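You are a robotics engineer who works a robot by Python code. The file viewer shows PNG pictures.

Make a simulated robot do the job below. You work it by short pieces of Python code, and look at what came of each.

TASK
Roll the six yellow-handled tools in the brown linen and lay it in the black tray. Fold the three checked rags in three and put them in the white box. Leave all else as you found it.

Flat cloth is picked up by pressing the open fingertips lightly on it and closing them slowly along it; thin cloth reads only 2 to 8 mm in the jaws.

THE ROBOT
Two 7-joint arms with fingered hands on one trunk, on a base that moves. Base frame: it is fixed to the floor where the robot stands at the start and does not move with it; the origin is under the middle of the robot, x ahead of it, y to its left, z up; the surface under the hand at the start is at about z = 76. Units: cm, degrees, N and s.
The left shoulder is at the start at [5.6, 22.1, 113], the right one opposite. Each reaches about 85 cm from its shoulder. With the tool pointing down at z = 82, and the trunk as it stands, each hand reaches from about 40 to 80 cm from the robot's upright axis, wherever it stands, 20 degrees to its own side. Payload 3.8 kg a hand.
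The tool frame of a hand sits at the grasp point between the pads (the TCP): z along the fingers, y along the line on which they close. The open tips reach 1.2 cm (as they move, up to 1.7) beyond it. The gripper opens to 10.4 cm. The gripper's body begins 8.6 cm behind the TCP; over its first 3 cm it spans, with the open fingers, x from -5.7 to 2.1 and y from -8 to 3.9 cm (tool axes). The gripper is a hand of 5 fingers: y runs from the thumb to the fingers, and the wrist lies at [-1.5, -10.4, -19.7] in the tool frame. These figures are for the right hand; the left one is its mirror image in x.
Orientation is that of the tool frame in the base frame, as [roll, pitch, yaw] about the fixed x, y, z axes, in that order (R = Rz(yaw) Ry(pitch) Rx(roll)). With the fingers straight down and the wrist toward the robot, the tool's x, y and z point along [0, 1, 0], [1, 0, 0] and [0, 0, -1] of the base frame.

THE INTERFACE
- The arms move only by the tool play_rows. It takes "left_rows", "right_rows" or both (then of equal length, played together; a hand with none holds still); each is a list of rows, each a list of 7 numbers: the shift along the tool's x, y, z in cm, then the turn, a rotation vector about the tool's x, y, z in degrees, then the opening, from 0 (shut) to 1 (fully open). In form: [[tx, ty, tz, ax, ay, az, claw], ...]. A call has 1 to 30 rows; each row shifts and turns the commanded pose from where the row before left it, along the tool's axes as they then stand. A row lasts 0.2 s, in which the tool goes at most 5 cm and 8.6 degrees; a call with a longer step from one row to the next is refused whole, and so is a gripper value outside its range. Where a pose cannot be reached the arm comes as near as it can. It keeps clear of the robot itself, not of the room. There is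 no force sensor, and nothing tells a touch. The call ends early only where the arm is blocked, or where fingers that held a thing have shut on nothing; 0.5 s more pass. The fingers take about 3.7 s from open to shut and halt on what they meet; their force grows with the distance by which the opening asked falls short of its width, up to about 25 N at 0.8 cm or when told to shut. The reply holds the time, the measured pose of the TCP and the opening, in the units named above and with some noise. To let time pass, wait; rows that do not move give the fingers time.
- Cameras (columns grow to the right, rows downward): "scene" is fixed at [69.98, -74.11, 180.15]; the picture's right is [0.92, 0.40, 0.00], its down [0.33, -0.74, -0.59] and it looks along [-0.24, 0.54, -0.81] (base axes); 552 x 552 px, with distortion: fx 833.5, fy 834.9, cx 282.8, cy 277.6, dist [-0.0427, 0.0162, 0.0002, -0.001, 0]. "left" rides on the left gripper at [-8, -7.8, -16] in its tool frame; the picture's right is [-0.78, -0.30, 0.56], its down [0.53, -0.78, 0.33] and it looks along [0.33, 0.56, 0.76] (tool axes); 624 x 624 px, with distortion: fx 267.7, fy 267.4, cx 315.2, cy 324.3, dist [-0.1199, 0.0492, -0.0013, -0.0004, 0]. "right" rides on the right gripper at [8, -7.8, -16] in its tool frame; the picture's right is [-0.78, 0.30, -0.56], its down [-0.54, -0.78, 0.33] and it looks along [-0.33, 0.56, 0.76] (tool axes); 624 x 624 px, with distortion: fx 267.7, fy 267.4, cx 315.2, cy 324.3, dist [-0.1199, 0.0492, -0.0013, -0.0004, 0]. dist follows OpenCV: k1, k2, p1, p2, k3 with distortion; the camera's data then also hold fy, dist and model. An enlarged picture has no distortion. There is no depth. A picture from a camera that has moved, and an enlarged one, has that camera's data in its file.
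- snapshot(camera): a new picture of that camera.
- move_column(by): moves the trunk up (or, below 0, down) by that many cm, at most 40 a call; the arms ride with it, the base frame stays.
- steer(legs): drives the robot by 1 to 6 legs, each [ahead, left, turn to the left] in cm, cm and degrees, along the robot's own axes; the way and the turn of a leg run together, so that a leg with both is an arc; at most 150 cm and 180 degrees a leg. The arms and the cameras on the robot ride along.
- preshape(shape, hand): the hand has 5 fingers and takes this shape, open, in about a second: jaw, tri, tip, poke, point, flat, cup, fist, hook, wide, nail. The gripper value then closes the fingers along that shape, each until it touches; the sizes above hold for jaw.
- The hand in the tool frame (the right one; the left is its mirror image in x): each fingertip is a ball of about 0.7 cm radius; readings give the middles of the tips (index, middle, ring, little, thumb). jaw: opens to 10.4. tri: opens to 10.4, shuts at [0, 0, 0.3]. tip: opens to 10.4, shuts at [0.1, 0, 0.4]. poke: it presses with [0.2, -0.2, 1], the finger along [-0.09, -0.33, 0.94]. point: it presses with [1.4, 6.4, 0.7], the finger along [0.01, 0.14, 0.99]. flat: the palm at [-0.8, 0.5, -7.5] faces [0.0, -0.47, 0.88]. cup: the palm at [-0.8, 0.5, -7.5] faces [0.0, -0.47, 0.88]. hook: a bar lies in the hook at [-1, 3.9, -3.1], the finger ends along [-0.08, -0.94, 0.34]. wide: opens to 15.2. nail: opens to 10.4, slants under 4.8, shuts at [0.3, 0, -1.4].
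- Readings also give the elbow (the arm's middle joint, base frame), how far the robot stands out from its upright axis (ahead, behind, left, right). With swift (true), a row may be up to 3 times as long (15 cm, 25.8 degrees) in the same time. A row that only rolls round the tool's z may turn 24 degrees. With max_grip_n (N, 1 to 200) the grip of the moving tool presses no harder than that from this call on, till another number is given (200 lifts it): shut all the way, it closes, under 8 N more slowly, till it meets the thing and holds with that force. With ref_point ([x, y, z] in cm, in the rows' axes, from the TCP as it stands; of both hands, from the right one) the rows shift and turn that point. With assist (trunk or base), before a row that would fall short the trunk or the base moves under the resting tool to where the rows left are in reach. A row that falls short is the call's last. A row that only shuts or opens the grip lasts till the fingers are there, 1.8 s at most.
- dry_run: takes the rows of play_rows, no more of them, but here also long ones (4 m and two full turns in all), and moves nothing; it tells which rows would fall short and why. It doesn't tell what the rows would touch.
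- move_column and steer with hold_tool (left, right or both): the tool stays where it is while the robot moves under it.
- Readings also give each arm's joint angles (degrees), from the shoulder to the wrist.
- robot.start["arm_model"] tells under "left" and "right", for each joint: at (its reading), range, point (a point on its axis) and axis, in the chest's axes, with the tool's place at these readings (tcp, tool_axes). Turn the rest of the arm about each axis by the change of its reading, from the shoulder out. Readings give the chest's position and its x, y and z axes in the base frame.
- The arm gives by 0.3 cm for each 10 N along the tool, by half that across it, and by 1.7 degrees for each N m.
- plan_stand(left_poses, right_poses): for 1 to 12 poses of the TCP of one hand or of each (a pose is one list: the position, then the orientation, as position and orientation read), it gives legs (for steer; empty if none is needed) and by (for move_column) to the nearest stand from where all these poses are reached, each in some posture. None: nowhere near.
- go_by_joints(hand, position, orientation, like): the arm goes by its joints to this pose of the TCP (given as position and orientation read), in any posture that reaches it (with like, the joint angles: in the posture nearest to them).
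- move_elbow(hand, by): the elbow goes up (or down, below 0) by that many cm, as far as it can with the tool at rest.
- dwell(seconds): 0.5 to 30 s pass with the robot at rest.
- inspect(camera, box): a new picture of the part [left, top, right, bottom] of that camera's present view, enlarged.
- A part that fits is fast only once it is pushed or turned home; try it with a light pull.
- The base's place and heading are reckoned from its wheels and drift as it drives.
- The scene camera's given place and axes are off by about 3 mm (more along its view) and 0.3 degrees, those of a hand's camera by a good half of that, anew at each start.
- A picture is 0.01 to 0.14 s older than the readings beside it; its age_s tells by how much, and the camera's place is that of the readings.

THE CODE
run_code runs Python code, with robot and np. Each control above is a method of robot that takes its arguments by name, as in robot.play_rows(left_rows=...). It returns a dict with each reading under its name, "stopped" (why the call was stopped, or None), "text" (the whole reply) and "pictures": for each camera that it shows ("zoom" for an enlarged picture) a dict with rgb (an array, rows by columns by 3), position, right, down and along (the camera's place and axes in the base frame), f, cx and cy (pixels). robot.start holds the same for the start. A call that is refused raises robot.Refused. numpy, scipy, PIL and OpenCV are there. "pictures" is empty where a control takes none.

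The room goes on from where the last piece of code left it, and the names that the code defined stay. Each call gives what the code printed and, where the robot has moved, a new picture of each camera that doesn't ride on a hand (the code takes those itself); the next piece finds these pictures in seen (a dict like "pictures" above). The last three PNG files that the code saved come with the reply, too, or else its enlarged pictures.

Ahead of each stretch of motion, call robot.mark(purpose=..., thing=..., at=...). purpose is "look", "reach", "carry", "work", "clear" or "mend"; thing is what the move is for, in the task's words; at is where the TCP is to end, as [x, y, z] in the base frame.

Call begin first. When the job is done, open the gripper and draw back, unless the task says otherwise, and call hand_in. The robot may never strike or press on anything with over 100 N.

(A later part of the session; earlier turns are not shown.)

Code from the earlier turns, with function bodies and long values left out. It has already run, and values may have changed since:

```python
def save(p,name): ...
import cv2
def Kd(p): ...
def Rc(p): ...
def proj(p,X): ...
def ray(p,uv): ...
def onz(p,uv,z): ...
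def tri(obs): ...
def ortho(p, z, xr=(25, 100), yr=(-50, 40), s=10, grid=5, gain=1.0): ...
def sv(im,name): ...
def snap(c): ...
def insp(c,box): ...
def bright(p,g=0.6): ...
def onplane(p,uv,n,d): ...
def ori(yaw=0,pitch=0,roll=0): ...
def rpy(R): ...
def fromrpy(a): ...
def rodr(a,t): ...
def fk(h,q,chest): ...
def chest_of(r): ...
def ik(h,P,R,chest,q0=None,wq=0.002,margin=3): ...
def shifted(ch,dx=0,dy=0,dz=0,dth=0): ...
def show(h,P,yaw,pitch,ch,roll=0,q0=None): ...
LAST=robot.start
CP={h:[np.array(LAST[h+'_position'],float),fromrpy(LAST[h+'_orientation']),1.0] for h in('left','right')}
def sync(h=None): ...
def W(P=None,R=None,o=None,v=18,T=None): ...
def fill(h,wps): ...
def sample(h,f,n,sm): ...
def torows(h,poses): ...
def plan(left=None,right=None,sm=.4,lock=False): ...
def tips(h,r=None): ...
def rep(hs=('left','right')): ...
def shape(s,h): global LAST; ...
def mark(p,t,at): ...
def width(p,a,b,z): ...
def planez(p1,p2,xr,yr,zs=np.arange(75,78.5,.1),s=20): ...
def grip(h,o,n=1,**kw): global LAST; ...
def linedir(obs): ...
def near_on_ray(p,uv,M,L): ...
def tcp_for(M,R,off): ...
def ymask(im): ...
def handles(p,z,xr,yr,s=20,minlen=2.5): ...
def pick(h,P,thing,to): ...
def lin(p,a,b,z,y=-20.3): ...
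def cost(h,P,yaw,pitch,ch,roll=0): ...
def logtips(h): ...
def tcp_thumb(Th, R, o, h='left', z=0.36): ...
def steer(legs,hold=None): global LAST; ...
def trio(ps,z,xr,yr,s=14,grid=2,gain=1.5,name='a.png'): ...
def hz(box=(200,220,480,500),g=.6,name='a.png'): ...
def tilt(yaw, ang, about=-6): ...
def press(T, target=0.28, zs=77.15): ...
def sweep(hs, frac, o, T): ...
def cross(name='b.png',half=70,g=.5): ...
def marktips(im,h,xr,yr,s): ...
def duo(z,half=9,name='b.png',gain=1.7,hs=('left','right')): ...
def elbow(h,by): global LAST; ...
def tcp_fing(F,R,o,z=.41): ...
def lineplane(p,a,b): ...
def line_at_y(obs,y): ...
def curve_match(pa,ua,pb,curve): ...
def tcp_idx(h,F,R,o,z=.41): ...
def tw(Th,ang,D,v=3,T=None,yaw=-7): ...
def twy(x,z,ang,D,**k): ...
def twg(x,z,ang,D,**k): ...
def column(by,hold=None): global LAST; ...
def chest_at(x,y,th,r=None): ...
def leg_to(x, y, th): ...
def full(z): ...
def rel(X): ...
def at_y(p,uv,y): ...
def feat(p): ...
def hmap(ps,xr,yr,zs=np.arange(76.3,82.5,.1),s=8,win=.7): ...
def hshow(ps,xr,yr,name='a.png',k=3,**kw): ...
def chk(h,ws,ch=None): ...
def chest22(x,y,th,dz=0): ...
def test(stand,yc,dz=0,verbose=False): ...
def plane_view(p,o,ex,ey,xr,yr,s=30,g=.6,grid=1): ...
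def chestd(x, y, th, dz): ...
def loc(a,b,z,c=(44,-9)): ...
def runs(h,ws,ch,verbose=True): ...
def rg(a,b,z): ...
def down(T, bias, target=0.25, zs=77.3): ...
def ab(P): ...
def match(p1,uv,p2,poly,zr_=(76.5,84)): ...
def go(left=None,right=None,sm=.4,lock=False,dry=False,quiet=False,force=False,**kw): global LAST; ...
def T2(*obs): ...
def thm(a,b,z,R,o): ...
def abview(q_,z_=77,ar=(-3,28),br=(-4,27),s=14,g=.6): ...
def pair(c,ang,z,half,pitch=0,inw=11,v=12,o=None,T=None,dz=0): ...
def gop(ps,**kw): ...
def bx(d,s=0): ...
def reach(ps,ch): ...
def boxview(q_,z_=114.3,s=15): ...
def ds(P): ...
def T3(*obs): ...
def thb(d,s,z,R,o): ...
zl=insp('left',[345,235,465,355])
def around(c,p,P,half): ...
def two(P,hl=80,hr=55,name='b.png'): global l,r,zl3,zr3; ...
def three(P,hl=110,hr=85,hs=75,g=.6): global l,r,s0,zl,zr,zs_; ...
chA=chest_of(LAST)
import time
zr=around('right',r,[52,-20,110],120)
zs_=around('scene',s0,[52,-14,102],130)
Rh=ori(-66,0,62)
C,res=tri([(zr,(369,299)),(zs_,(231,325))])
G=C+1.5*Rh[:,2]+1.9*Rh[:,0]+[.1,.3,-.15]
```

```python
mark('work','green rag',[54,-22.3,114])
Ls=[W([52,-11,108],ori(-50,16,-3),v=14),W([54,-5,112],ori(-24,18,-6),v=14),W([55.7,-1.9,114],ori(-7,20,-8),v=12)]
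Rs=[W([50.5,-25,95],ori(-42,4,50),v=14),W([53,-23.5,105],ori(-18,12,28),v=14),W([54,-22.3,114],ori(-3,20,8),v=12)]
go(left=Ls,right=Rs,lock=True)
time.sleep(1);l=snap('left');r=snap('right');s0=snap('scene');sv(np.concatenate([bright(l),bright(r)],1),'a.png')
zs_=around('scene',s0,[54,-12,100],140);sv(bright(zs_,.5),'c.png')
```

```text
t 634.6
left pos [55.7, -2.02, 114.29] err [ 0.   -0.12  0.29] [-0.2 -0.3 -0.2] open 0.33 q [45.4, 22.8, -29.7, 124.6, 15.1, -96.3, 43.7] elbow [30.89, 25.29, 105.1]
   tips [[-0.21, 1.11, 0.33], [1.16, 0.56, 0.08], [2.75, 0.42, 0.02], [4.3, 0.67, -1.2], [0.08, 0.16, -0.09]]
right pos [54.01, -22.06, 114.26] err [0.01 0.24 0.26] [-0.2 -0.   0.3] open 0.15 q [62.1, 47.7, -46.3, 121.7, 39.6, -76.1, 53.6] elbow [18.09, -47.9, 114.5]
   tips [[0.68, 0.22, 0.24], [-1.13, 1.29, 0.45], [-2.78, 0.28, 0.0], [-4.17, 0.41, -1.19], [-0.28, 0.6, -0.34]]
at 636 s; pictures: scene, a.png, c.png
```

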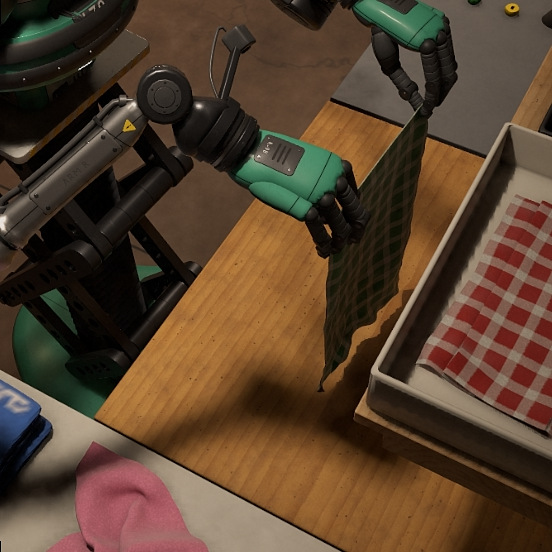

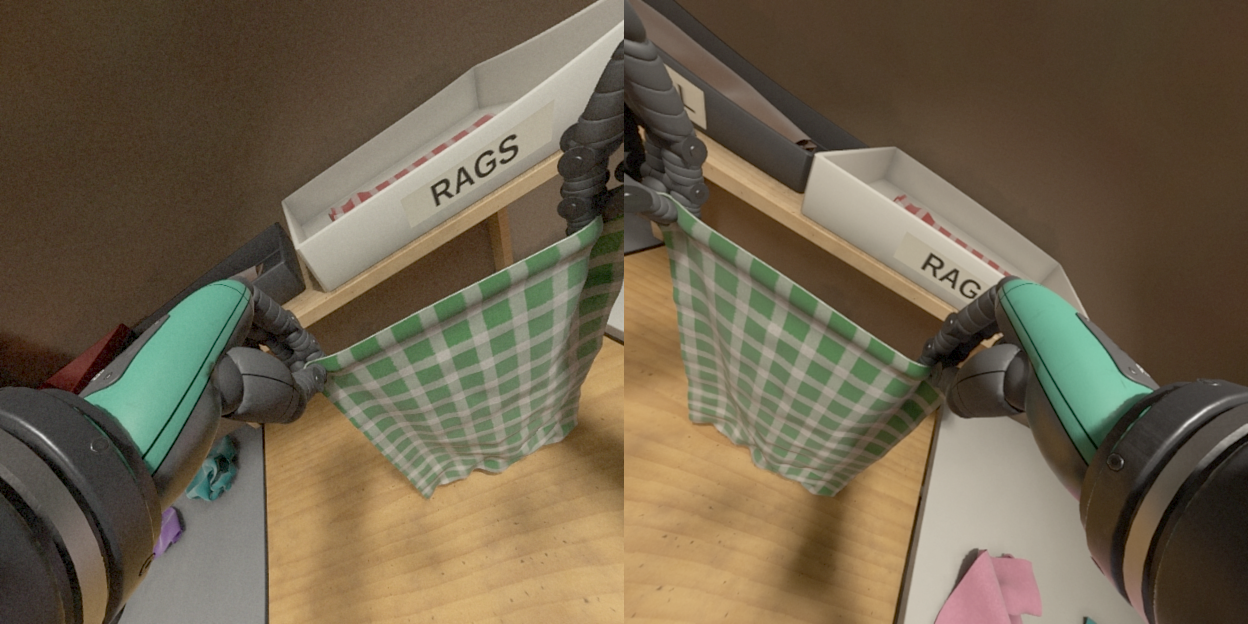

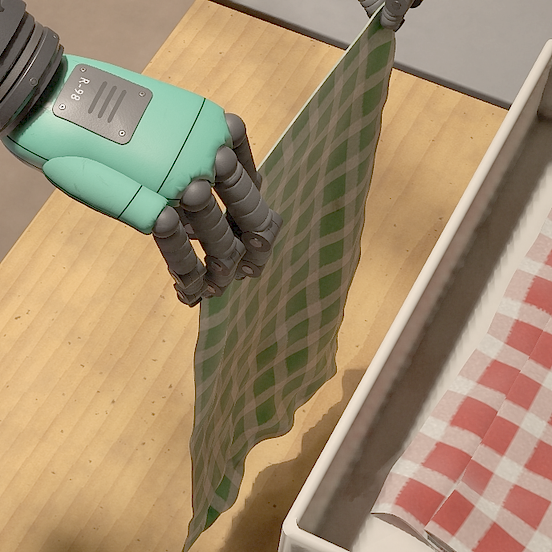

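```python
def cl(x,y0=-12.): return (x,y0+(55-x)*np.tan(np.radians(5)))
lay=[(57.8,110.8,28,12),(56.5,107.6,27,8),(52.5,104,20,12),(44.5,96.5,8,14),(37.8,89.8,-3,13),(36,86.5,-8,9),(38,83.6,-14,8)]
ps=[pair(cl(x),-5,z,9.9,p_,8,v) for x,z,p_,v in lay]
reach(ps+[pair(cl(44.5),-5,79,9.9,-25,8)],chA);S=gop(ps,dry=True)
```

```text
left [(0.0, 121, -85), (0.0, 123, -83), (0.0, 127, -88), (0.0, 133, -93), (0.0, 135, -93), (0.0, 132, -91), (0.0, 123, -89), (0.0, 97, -86)]
right [(0.0, 119, -69), (0.0, 122, -68), (0.0, 126, -71), (0.0, 134, -74), (0.0, 136, -74), (0.0, 133, -73), (0.0, 123, -72), (0.0, 95, -73)]
21 rows; every row is in reach
at 636 s; pictures: scene
```

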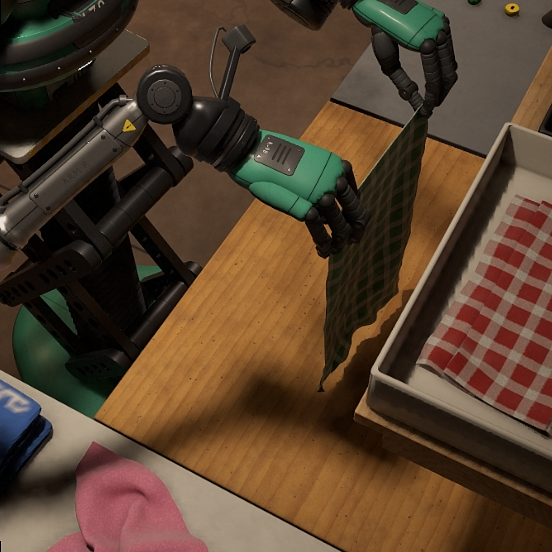

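```python
mark('work','green rag',[38,-20.4,83.6])
gop(ps)
l=snap('left');r=snap('right');s0=snap('scene');sv(np.concatenate([bright(l),bright(r)],1),'a.png')
sv(ortho(s0,76.7,xr=(28,64),yr=(-30,8),s=18,grid=2,gain=1.3),'b.png')
```

```text
t 640.9
left pos [38.94, -0.64, 83.77] err [0.08 0.01 0.17] [-0.1 -0.4 -0.2] open 0.33 q [14.5, 31.8, -44.2, 123.5, 14.9, -89.2, 48.9] elbow [18.37, 31.0, 98.71]
   tips [[-0.21, 1.11, 0.33], [1.16, 0.56, 0.08], [2.75, 0.42, 0.02], [4.3, 0.67, -1.2], [0.22, 0.25, -0.04]]
right pos [37.04, -20.21, 83.88] err [-0.1   0.17  0.28] [ 0.2 -0.1 -0.1] open 0.12 q [37.9, 52.6, -65.4, 123.5, 34.3, -73.2, 55.6] elbow [11.01, -48.22, 108.09]
   tips [[0.68, 0.22, 0.24], [-1.1, 1.23, 0.56], [-2.78, 0.28, 0.0], [-4.17, 0.41, -1.19], [-0.37, 0.72, -0.31]]
at 641 s; pictures: scene, a.png, b.png
```

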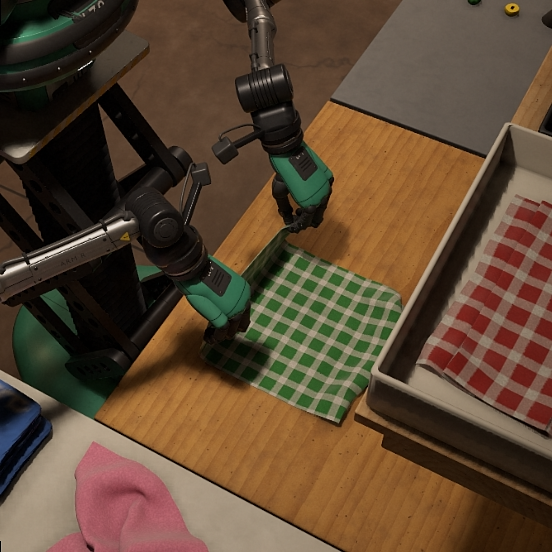

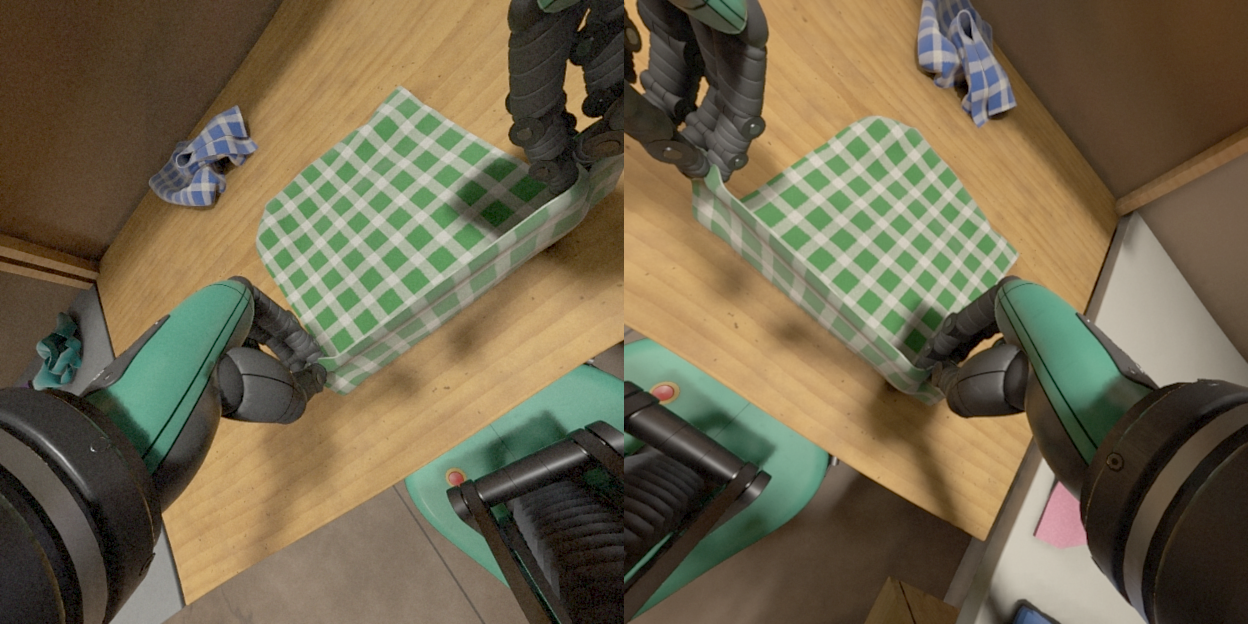

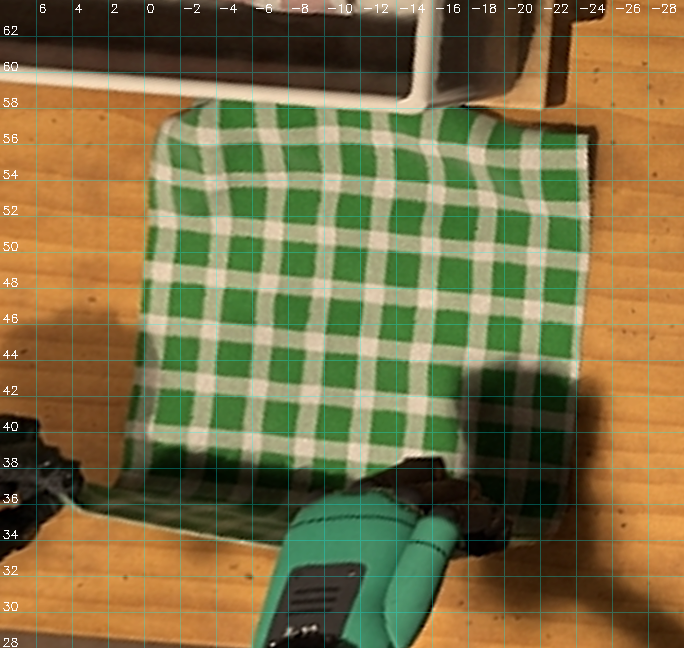

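```python
zl=around('left',l,[57,-4,77],50);zr=around('right',r,[57,-4,77],55);zs_=around('scene',s0,[55,-6,77],45)
sv(np.concatenate([bright(zl),bright(zr)],1),'a.png');sv(bright(zs_),'b.png')
sv(np.concatenate([ortho(l,76.6,xr=(34,64),yr=(-28,6),s=18,grid=2,gain=1.2),ortho(r,76.6,xr=(34,64),yr=(-28,6),s=18,grid=2,gain=1.2)],1),'c.png')
```

```text
at 641 s; pictures: a.png, b.png, c.png
```

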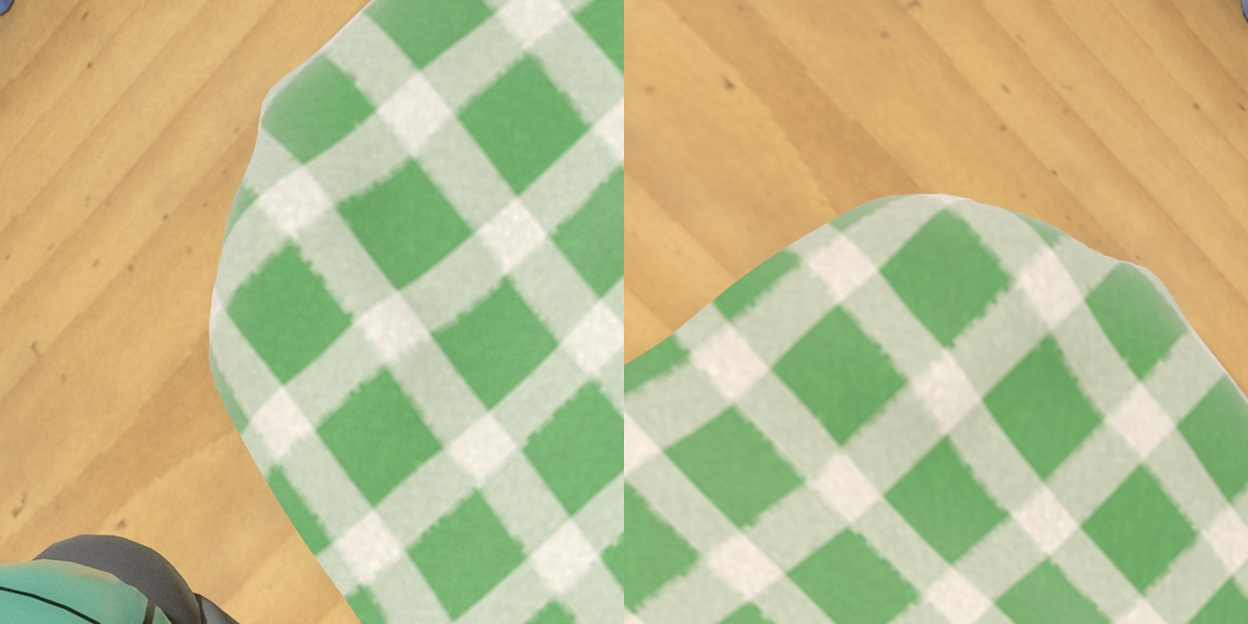

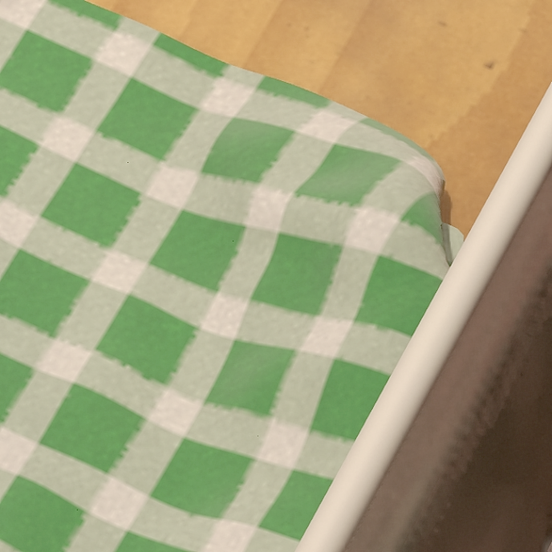

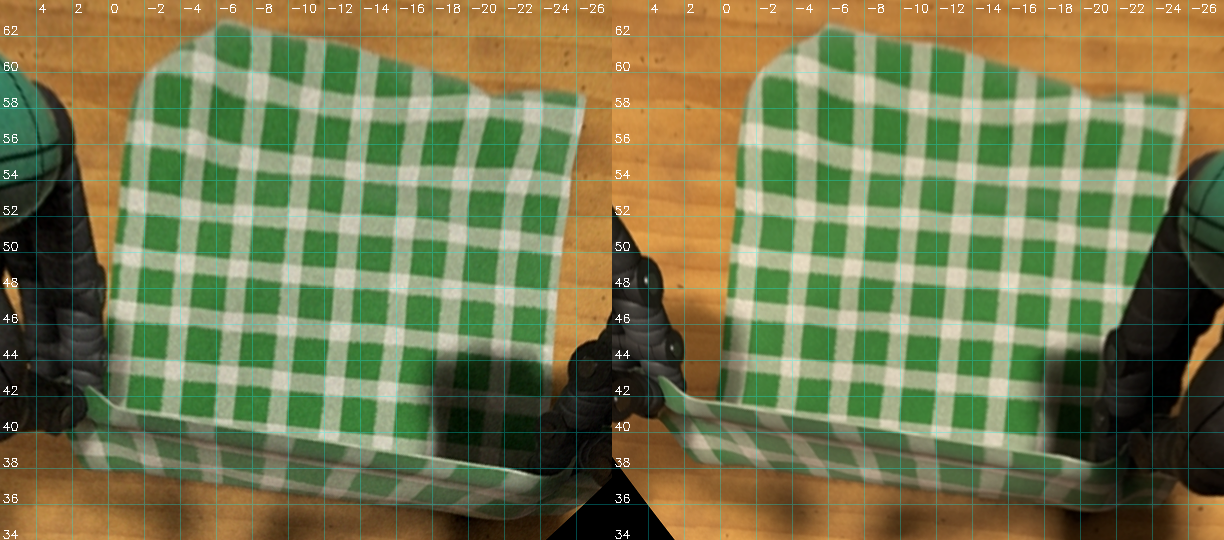

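```python
za=around('scene',s0,[54,-22,77.5],45);zb=around('scene',s0,[37,-19,79],50)
sv(np.concatenate([bright(za),bright(zb,.5)],1),'a.png')
zl=around('left',l,[37,-8,81],110);zr=around('right',r,[37,-14,81],110)
sv(np.concatenate([bright(zl),bright(zr)],1),'b.png')
```

```text
at 641 s; pictures: a.png, b.png
```

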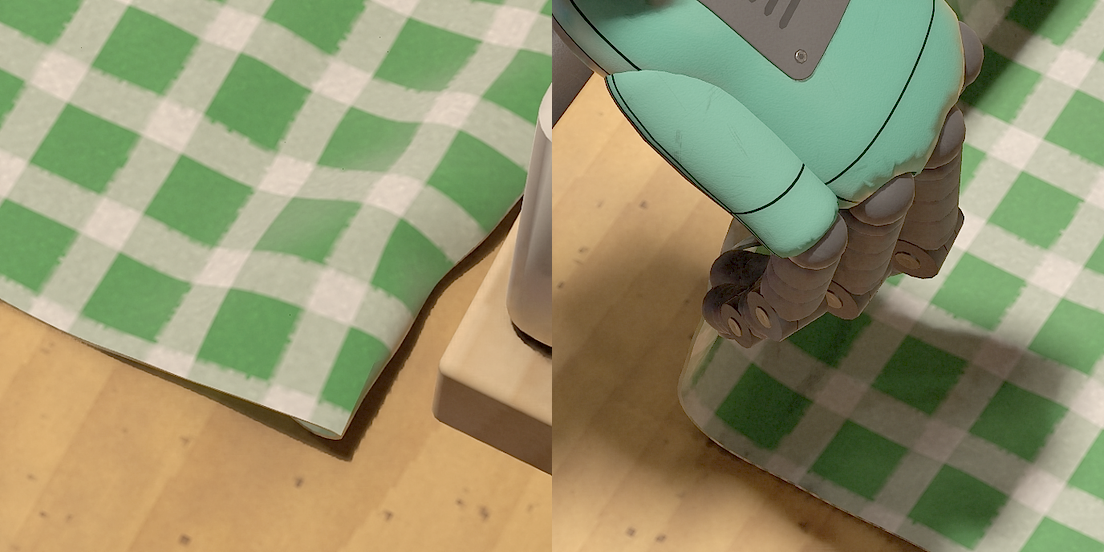

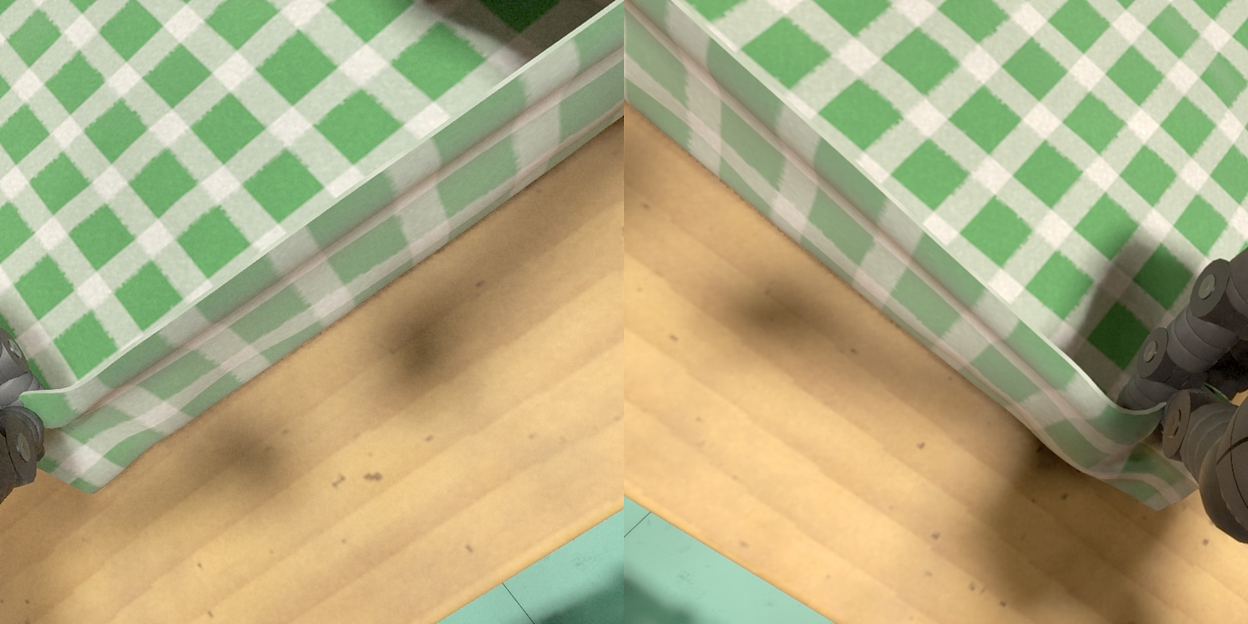

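```python
mark('work','green rag',[45,-21.5,79.2])
ps=[pair((42,-11.05),-5.5,81.3,9.85,-20,8,7),pair((46,-11.55),-5.5,79.1,9.85,-27,8,5)]
gop(ps)
l=snap('left');r=snap('right');s0=snap('scene')
sv(np.concatenate([ortho(l,77,xr=(32,62),yr=(-28,6),s=18,grid=2,gain=1.2),ortho(r,77,xr=(32,62),yr=(-28,6),s=18,grid=2,gain=1.2)],1),'c.png')
sv(ortho(s0,77,xr=(28,64),yr=(-30,8),s=18,grid=2,gain=1.3),'b.png')
sv(np.concatenate([bright(l),bright(r)],1),'a.png')
```

```text
t 643.3
left pos [47.06, -1.82, 79.29] err [ 0.12 -0.07  0.19] [ 0.1 -0.3  0.2] open 0.33 q [28.4, 20.4, -41.3, 92.2, 28.1, -87.8, 36.4] elbow [24.3, 24.69, 99.3]
   tips [[-0.21, 1.11, 0.33], [1.13, 0.57, 0.16], [2.75, 0.42, 0.02], [4.3, 0.67, -1.2], [0.22, 0.25, -0.04]]
right pos [44.93, -21.23, 79.34] err [-0.13  0.12  0.24] [ 0.1  0.2 -0.1] open 0.15 q [46.2, 36.0, -64.4, 90.8, 50.0, -74.8, 38.0] elbow [17.7, -42.58, 106.1]
   tips [[0.68, 0.22, 0.24], [-1.1, 1.23, 0.56], [-2.78, 0.28, 0.0], [-4.17, 0.41, -1.19], [-0.37, 0.72, -0.31]]
at 643 s; pictures: scene, c.png, b.png, a.png
```

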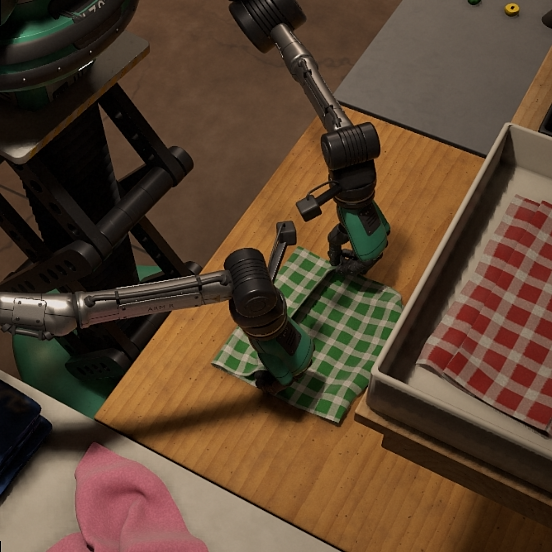

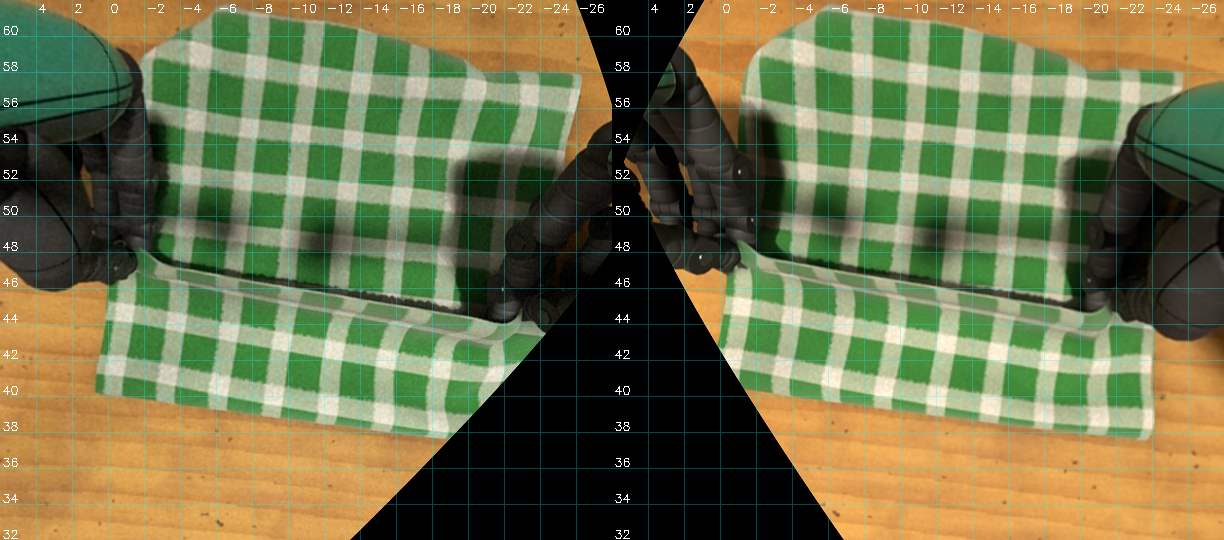

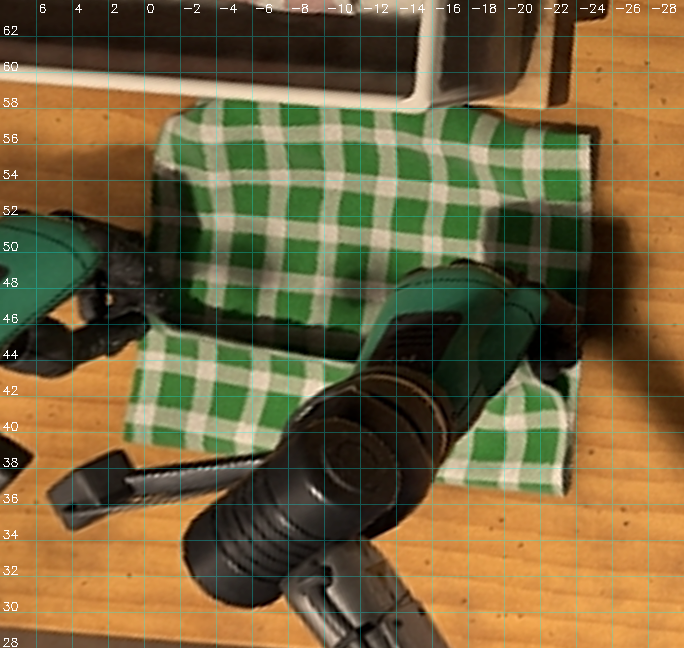

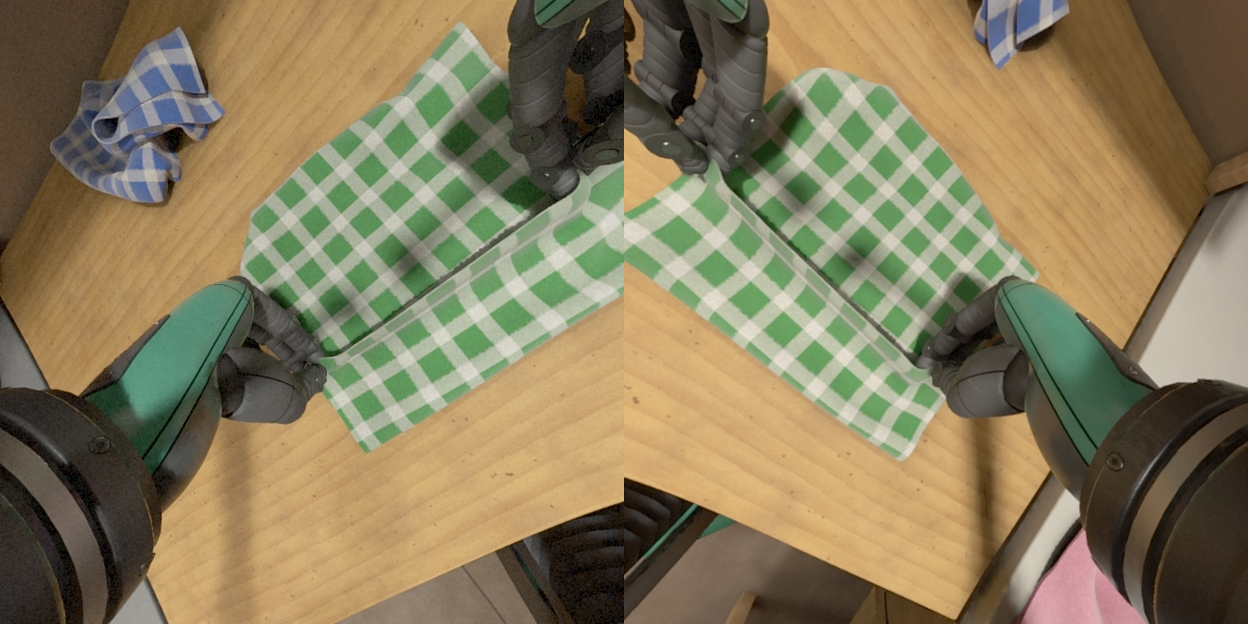

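```python
zl=around('left',l,[44,-6,78],75);zr=around('right',r,[43,-17,78],75)
sv(np.concatenate([bright(zl,.8),bright(zr,.8)],1),'b.png')
za=around('scene',s0,[42,-22,77.5],42);zb=around('scene',s0,[44,-2,78],42)
sv(np.concatenate([bright(za),bright(zb,.5)],1),'a.png')
```

```text
at 643 s; pictures: b.png, a.png
```

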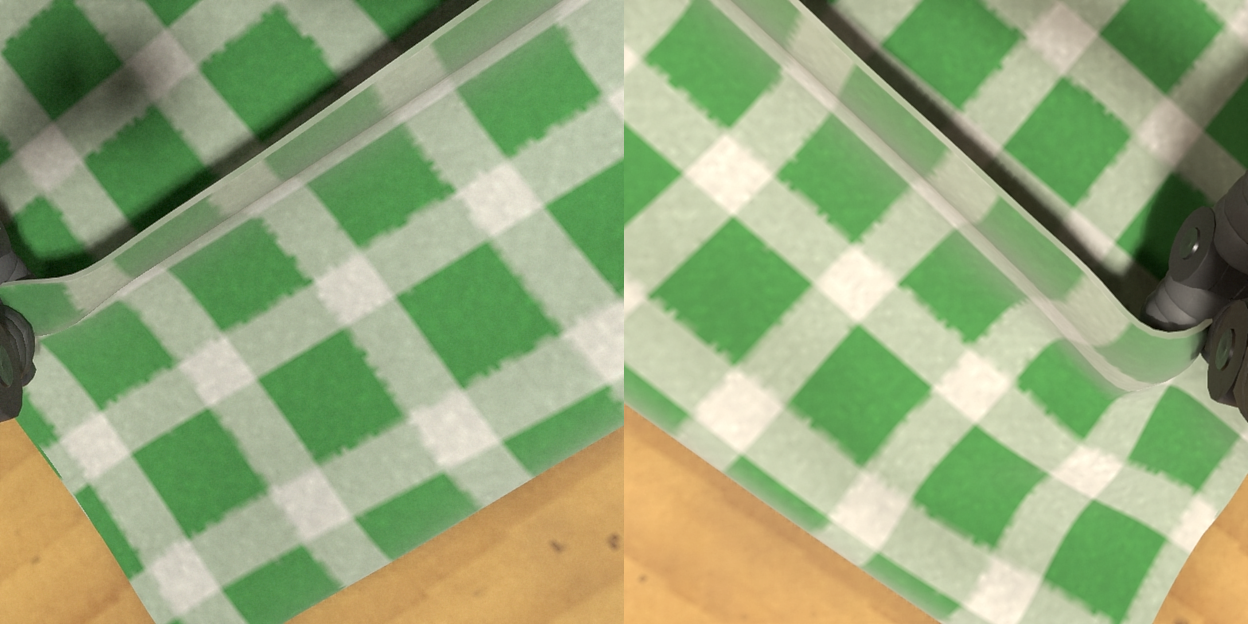

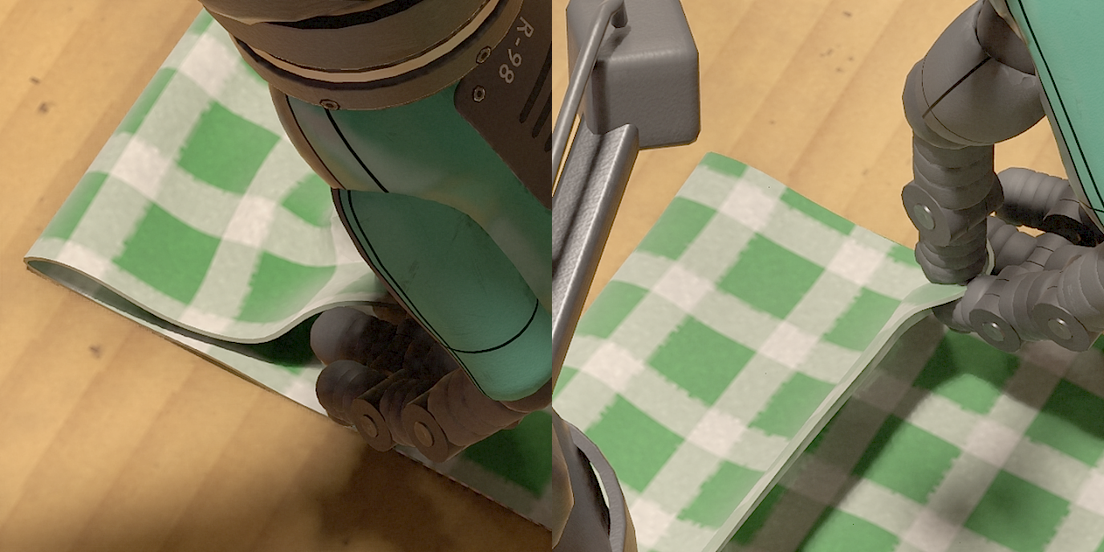

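```python
za=around('scene',s0,[54,-24.3,77],22);zl=around('left',l,[55,-24,77],45)
sv(np.concatenate([cv2.resize(bright(za,.4),(624,624)),bright(zl,.6)],1),'a.png')
for uv in [(300,300)]: pass
print([ (x,proj(za,[[x,-24.5,76.6]]).round(0).tolist()) for x in (50,52,54,56,57)])
```

```text
[(50, [[-65.0, 187.0]]), (52, [[102.0, 253.0]]), (54, [[271.0, 319.0]]), (56, [[441.0, 386.0]]), (57, [[526.0, 420.0]])]
at 643 s; pictures: a.png
```

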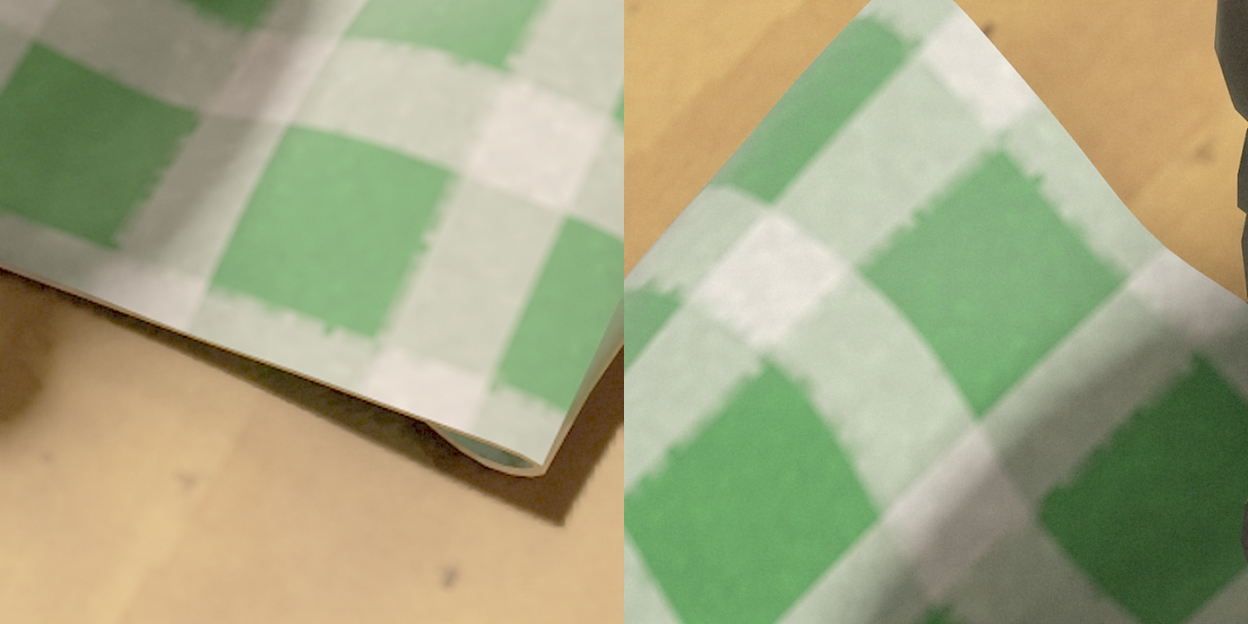

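```python
mark('work','green rag',[48.3,-21.7,78.9])
ps=[pair((49.0,-11.85),-4.2,78.8,9.85,-30,8,4)]
gop(ps,quiet=True)
mark('clear','green rag',[51,-21,83])
ps=[pair((49.2,-11.87),-4.2,78.9,9.85,-30,8,4,o=.22,T=.8),pair((50.8,-12.0),-4.5,81,10.2,-22,9,7,o=.38),pair((51.2,-12.2),-5.2,83,9.2,-4,11,7,o=.55)]
gop(ps,sm=.25)
l=snap('left');r=snap('right');s0=snap('scene')
sv(np.concatenate([ortho(l,76.8,xr=(34,64),yr=(-28,6),s=18,grid=2,gain=1.2),ortho(r,76.8,xr=(34,64),yr=(-28,6),s=18,grid=2,gain=1.2)],1),'c.png')
sv(np.concatenate([bright(l),bright(r)],1),'a.png')
```

```text
t 648.9
left pos [52.16, -3.11, 83.2] err [ 0.13 -0.07  0.2 ] [-0.2 -0.2 -0.2] open 5.55 q [26.4, 24.2, -43.0, 102.0, 13.8, -74.7, 38.8] elbow [23.52, 26.69, 99.31]
   tips [[-0.59, 3.48, 0.38], [1.09, 3.52, 0.47], [2.79, 3.65, -0.02], [4.33, 3.77, -1.21], [0.05, -3.63, 0.29]]
right pos [50.28, -21.32, 83.19] err [-0.09  0.04  0.19] [-0.1  0.2 -0.3] open 5.52 q [44.7, 41.1, -64.1, 101.1, 32.6, -61.8, 43.9] elbow [15.98, -44.61, 106.8]
   tips [[0.56, 3.49, 0.39], [-1.12, 3.65, 0.36], [-2.8, 3.56, 0.05], [-4.22, 3.84, -1.15], [-0.11, -3.67, 0.31]]
at 649 s; pictures: scene, c.png, a.png
```

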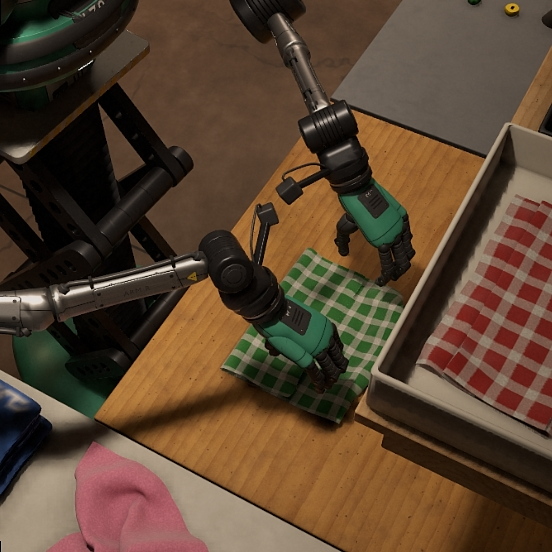

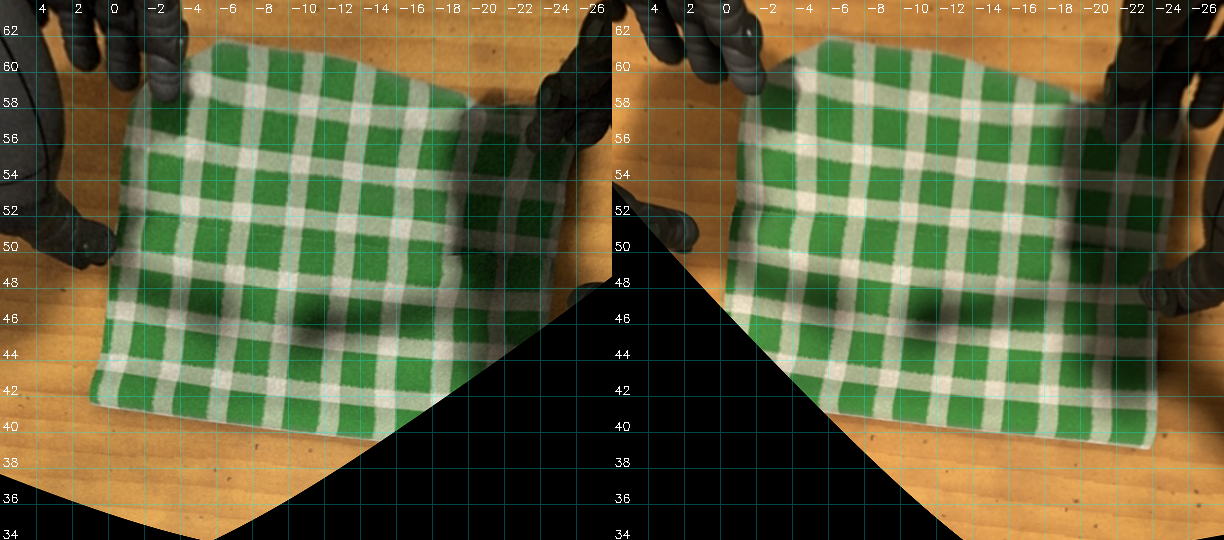

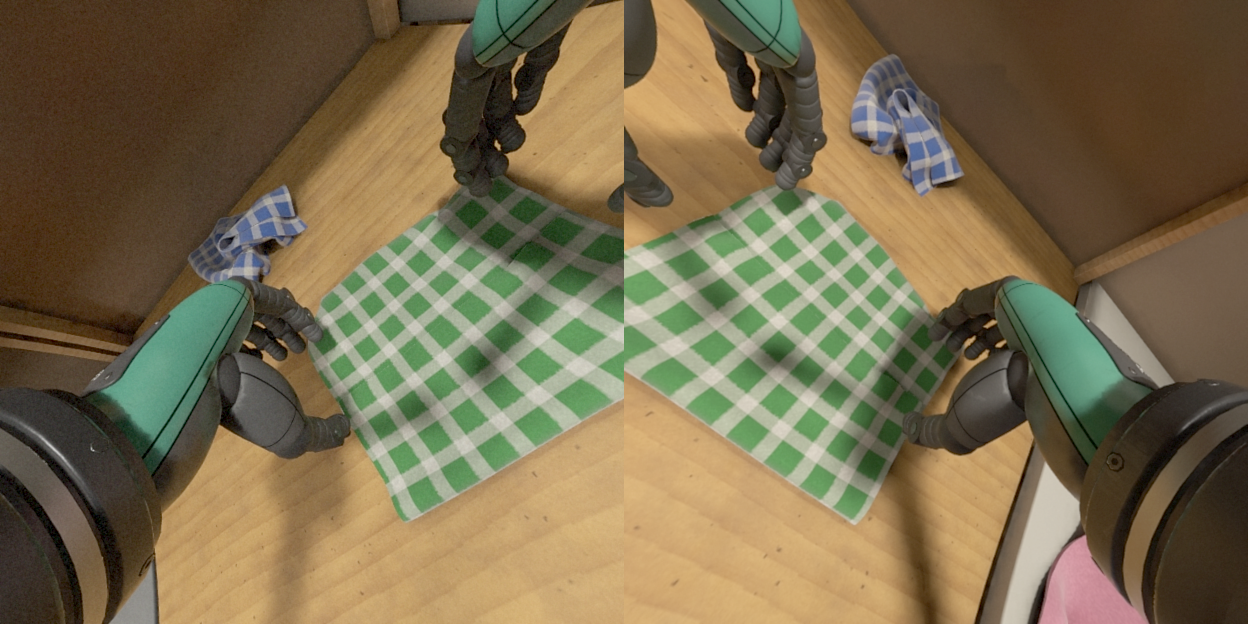

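```python
mark('reach','green rag',[51,-21.2,77.5])
pp=pair((51.8,-12.5),-5.6,79.2,8.75,-1.2,12,7,o=.52)
gop([pp],sm=.2)
bias={h:LAST[h+'_position'][2]-CP[h][0][2] for h in ('left','right')};print(bias)
go(**{h:[W([*CP[h][0][:2],77.4-bias[h]],v=3.5)] for h in bias},lock=True,sm=0)
print({h:round(LAST[h+'_position'][2]-CP[h][0][2]-bias[h],2) for h in bias});print(tips('left').round(2),tips('right').round(2))
a,b=hz((180,230,460,510))
```

```text
t 650.2
left pos [52.77, -3.81, 79.39] err [ 0.12 -0.02  0.19] [-0.1 -0.2 -0.1] open 5.49 q [24.5, 23.0, -45.1, 96.4, 9.4, -66.1, 39.2] elbow [22.6, 26.21, 98.7]
   tips [[-0.68, 3.43, 0.43], [1.08, 3.37, 0.33], [2.81, 3.56, -0.04], [4.29, 3.72, -1.32], [-0.02, -3.58, 0.23]]
right pos [50.82, -21.16, 79.43] err [-0.13  0.05  0.23] [ 0.2  0.3 -0.1] open 5.49 q [41.4, 39.2, -65.2, 96.3, 26.9, -54.8, 44.6] elbow [15.51, -43.7, 105.39]
   tips [[0.59, 3.46, 0.48], [-1.05, 3.54, 0.39], [-2.78, 3.52, -0.06], [-4.17, 3.65, -1.26], [0.11, -3.52, 0.24]]
{'left': np.float64(0.18999999999999773), 'right': np.float64(0.23000000000000398)}
t 651.4
left pos [52.79, -3.88, 77.47] err [ 0.14 -0.09  0.26] [-0.3 -0.4 -0.1] open 5.49 q [24.0, 22.2, -45.6, 93.4, 8.3, -63.0, 39.5] elbow [22.29, 25.8, 98.4]
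   tips [[-0.68, 3.43, 0.43], [1.08, 3.37, 0.33], [2.81, 3.56, -0.04], [4.29, 3.72, -1.32], [-0.02, -3.58, 0.23]]
right pos [50.99, -21.14, 77.61] err [0.04 0.07 0.44] [ 0.2 -0.2 -0.1] open 5.46 q [41.2, 38.2, -66.9, 93.3, 25.4, -51.9, 45.6] elbow [15.61, -43.2, 105.0]
   tips [[0.59, 3.46, 0.48], [-1.12, 3.4, 0.26], [-2.78, 3.52, -0.06], [-4.17, 3.65, -1.26], [0.11, -3.52, 0.24]]
{'left': np.float64(0.07), 'right': np.float64(0.21)}
[[55.84 -5.57 77.  ]
 [56.32 -3.88 77.09]
 [57.04 -2.29 77.45]
 [57.66 -0.92 78.71]
 [49.37 -2.81 77.28]] [[ 54.36 -20.17  77.07]
 [ 54.49 -21.88  77.28]
 [ 54.79 -23.52  77.59]
 [ 55.1  -24.89  78.78]
 [ 47.48 -21.42  77.43]]
at 651 s; pictures: scene, a.png
```

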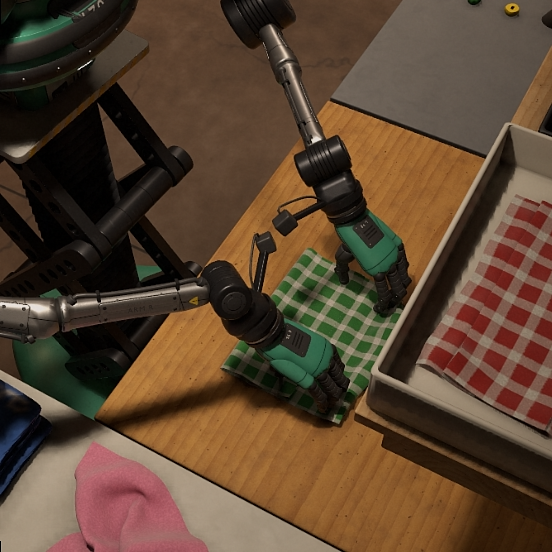

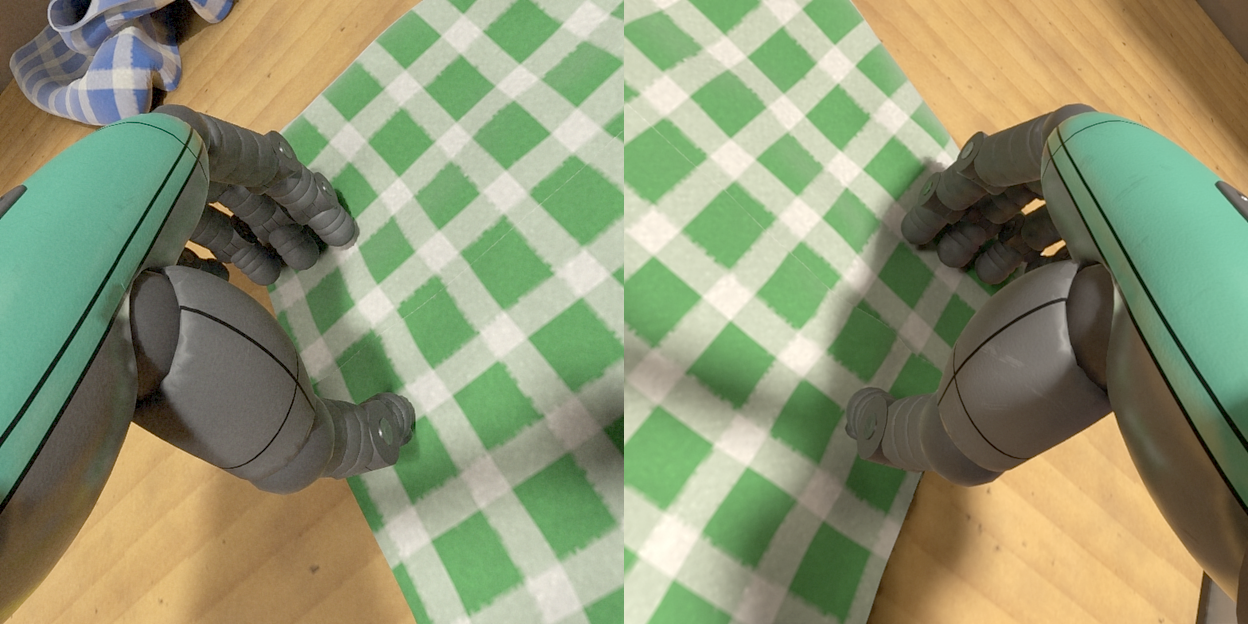

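```python
mark('work','green rag',[48.4,-21.5,77.5])
go(left=[W(CP['left'][0]+[0,0,-.2],T=.3)],right=[W(CP['right'][0]+[0,0,-.07],T=.3)],sm=0,quiet=True)
print({h:round(LAST[h+'_position'][2]-CP[h][0][2]-bias[h],2) for h in bias})
sweep(['left','right'],-.85,.2,2.0);print({h:round(LAST[h+'_position'][2]-CP[h][0][2]-bias[h],2) for h in bias})
a,b=hz((200,250,440,490))
```

```text
{'left': np.float64(0.29), 'right': np.float64(0.36)}
t 654.8
left pos [51.41, -3.44, 77.37] err [ 0.1  -0.08  0.36] [-0.3 -0.4 -0.1] open 1.53 q [22.5, 24.3, -46.7, 96.4, 7.7, -63.4, 41.5] elbow [21.7, 26.9, 98.48]
   tips [[-0.59, 1.19, 0.27], [1.09, 1.39, 0.38], [2.79, 1.3, -0.05], [4.23, 1.53, -1.19], [-0.04, -0.21, -0.08]]
right pos [49.45, -21.27, 77.43] err [-0.09  0.1   0.33] [ 0.   0.  -0.1] open 1.56 q [39.5, 40.1, -66.8, 96.5, 23.8, -52.5, 47.0] elbow [14.6, -43.9, 104.99]
   tips [[0.59, 1.24, 0.28], [-1.0, 1.31, 0.22], [-2.77, 1.4, -0.02], [-4.18, 1.48, -1.18], [0.09, -0.09, -0.12]]
{'left': np.float64(0.17), 'right': np.float64(0.1)}
at 656 s; pictures: scene, a.png
```

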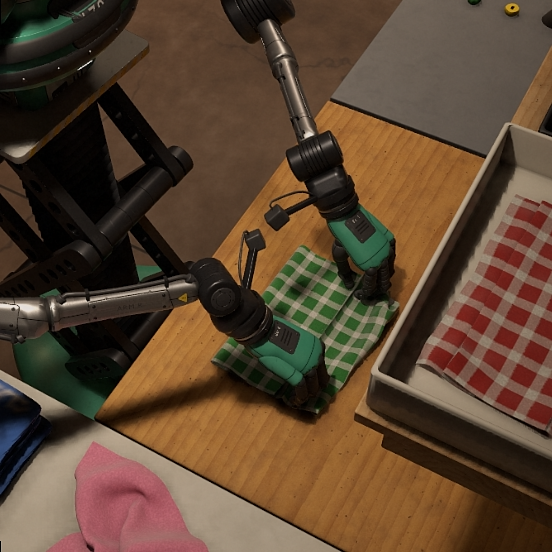

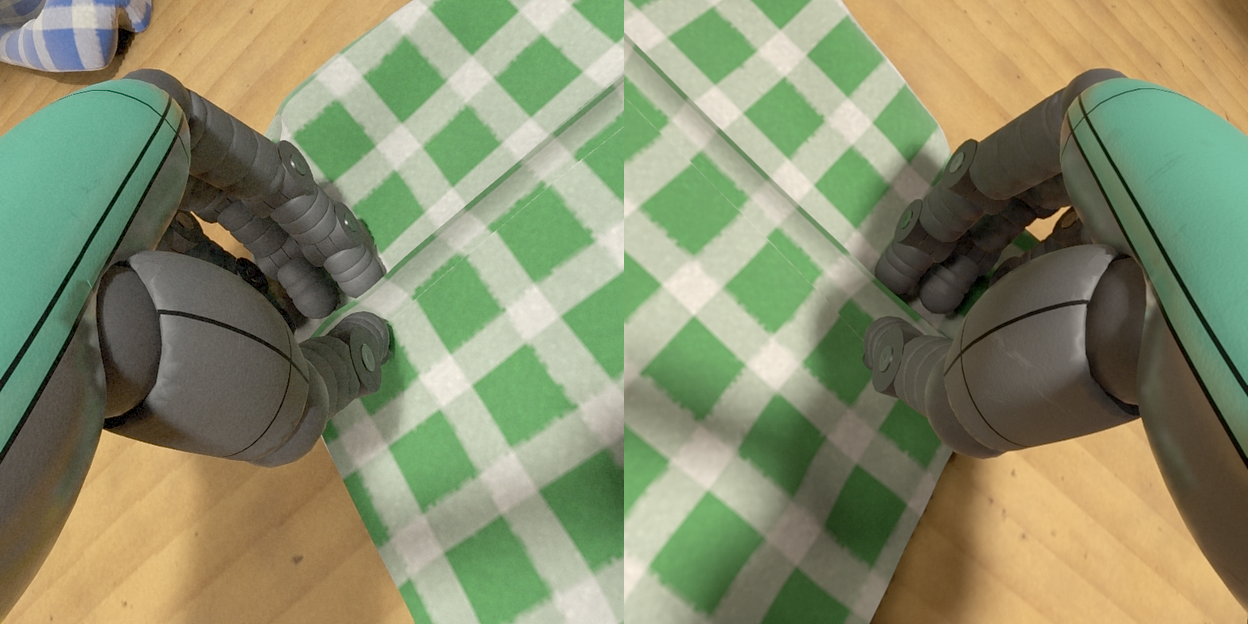

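```python
print(tips('left').round(2),tips('right').round(2))
l=snap('left');r=snap('right');s0=snap('scene')
zl=around('left',l,tips('left')[4]+[1,-1.5,0],45);zr=around('right',r,tips('right')[4]+[1,1.5,0],45);za=around('scene',s0,[51,-6,77.5],40)
sv(np.concatenate([bright(zl,.7),bright(zr,.7)],1),'a.png');sv(bright(za,.6),'b.png')
sv(np.concatenate([ortho(l,76.8,xr=(34,64),yr=(-28,6),s=18,grid=2,gain=1.2),ortho(r,76.8,xr=(34,64),yr=(-28,6),s=18,grid=2,gain=1.2)],1),'c.png')
```

```text
[[52.36 -4.36 77.09]
 [53.06 -2.83 76.97]
 [53.5  -1.18 77.38]
 [54.17  0.13 78.51]
 [51.2  -3.41 77.45]] [[ 50.61 -20.55  77.13]
 [ 50.86 -22.12  77.18]
 [ 51.15 -23.87  77.41]
 [ 51.4  -25.27  78.56]
 [ 49.35 -21.19  77.55]]
at 657 s; pictures: a.png, b.png, c.png
```

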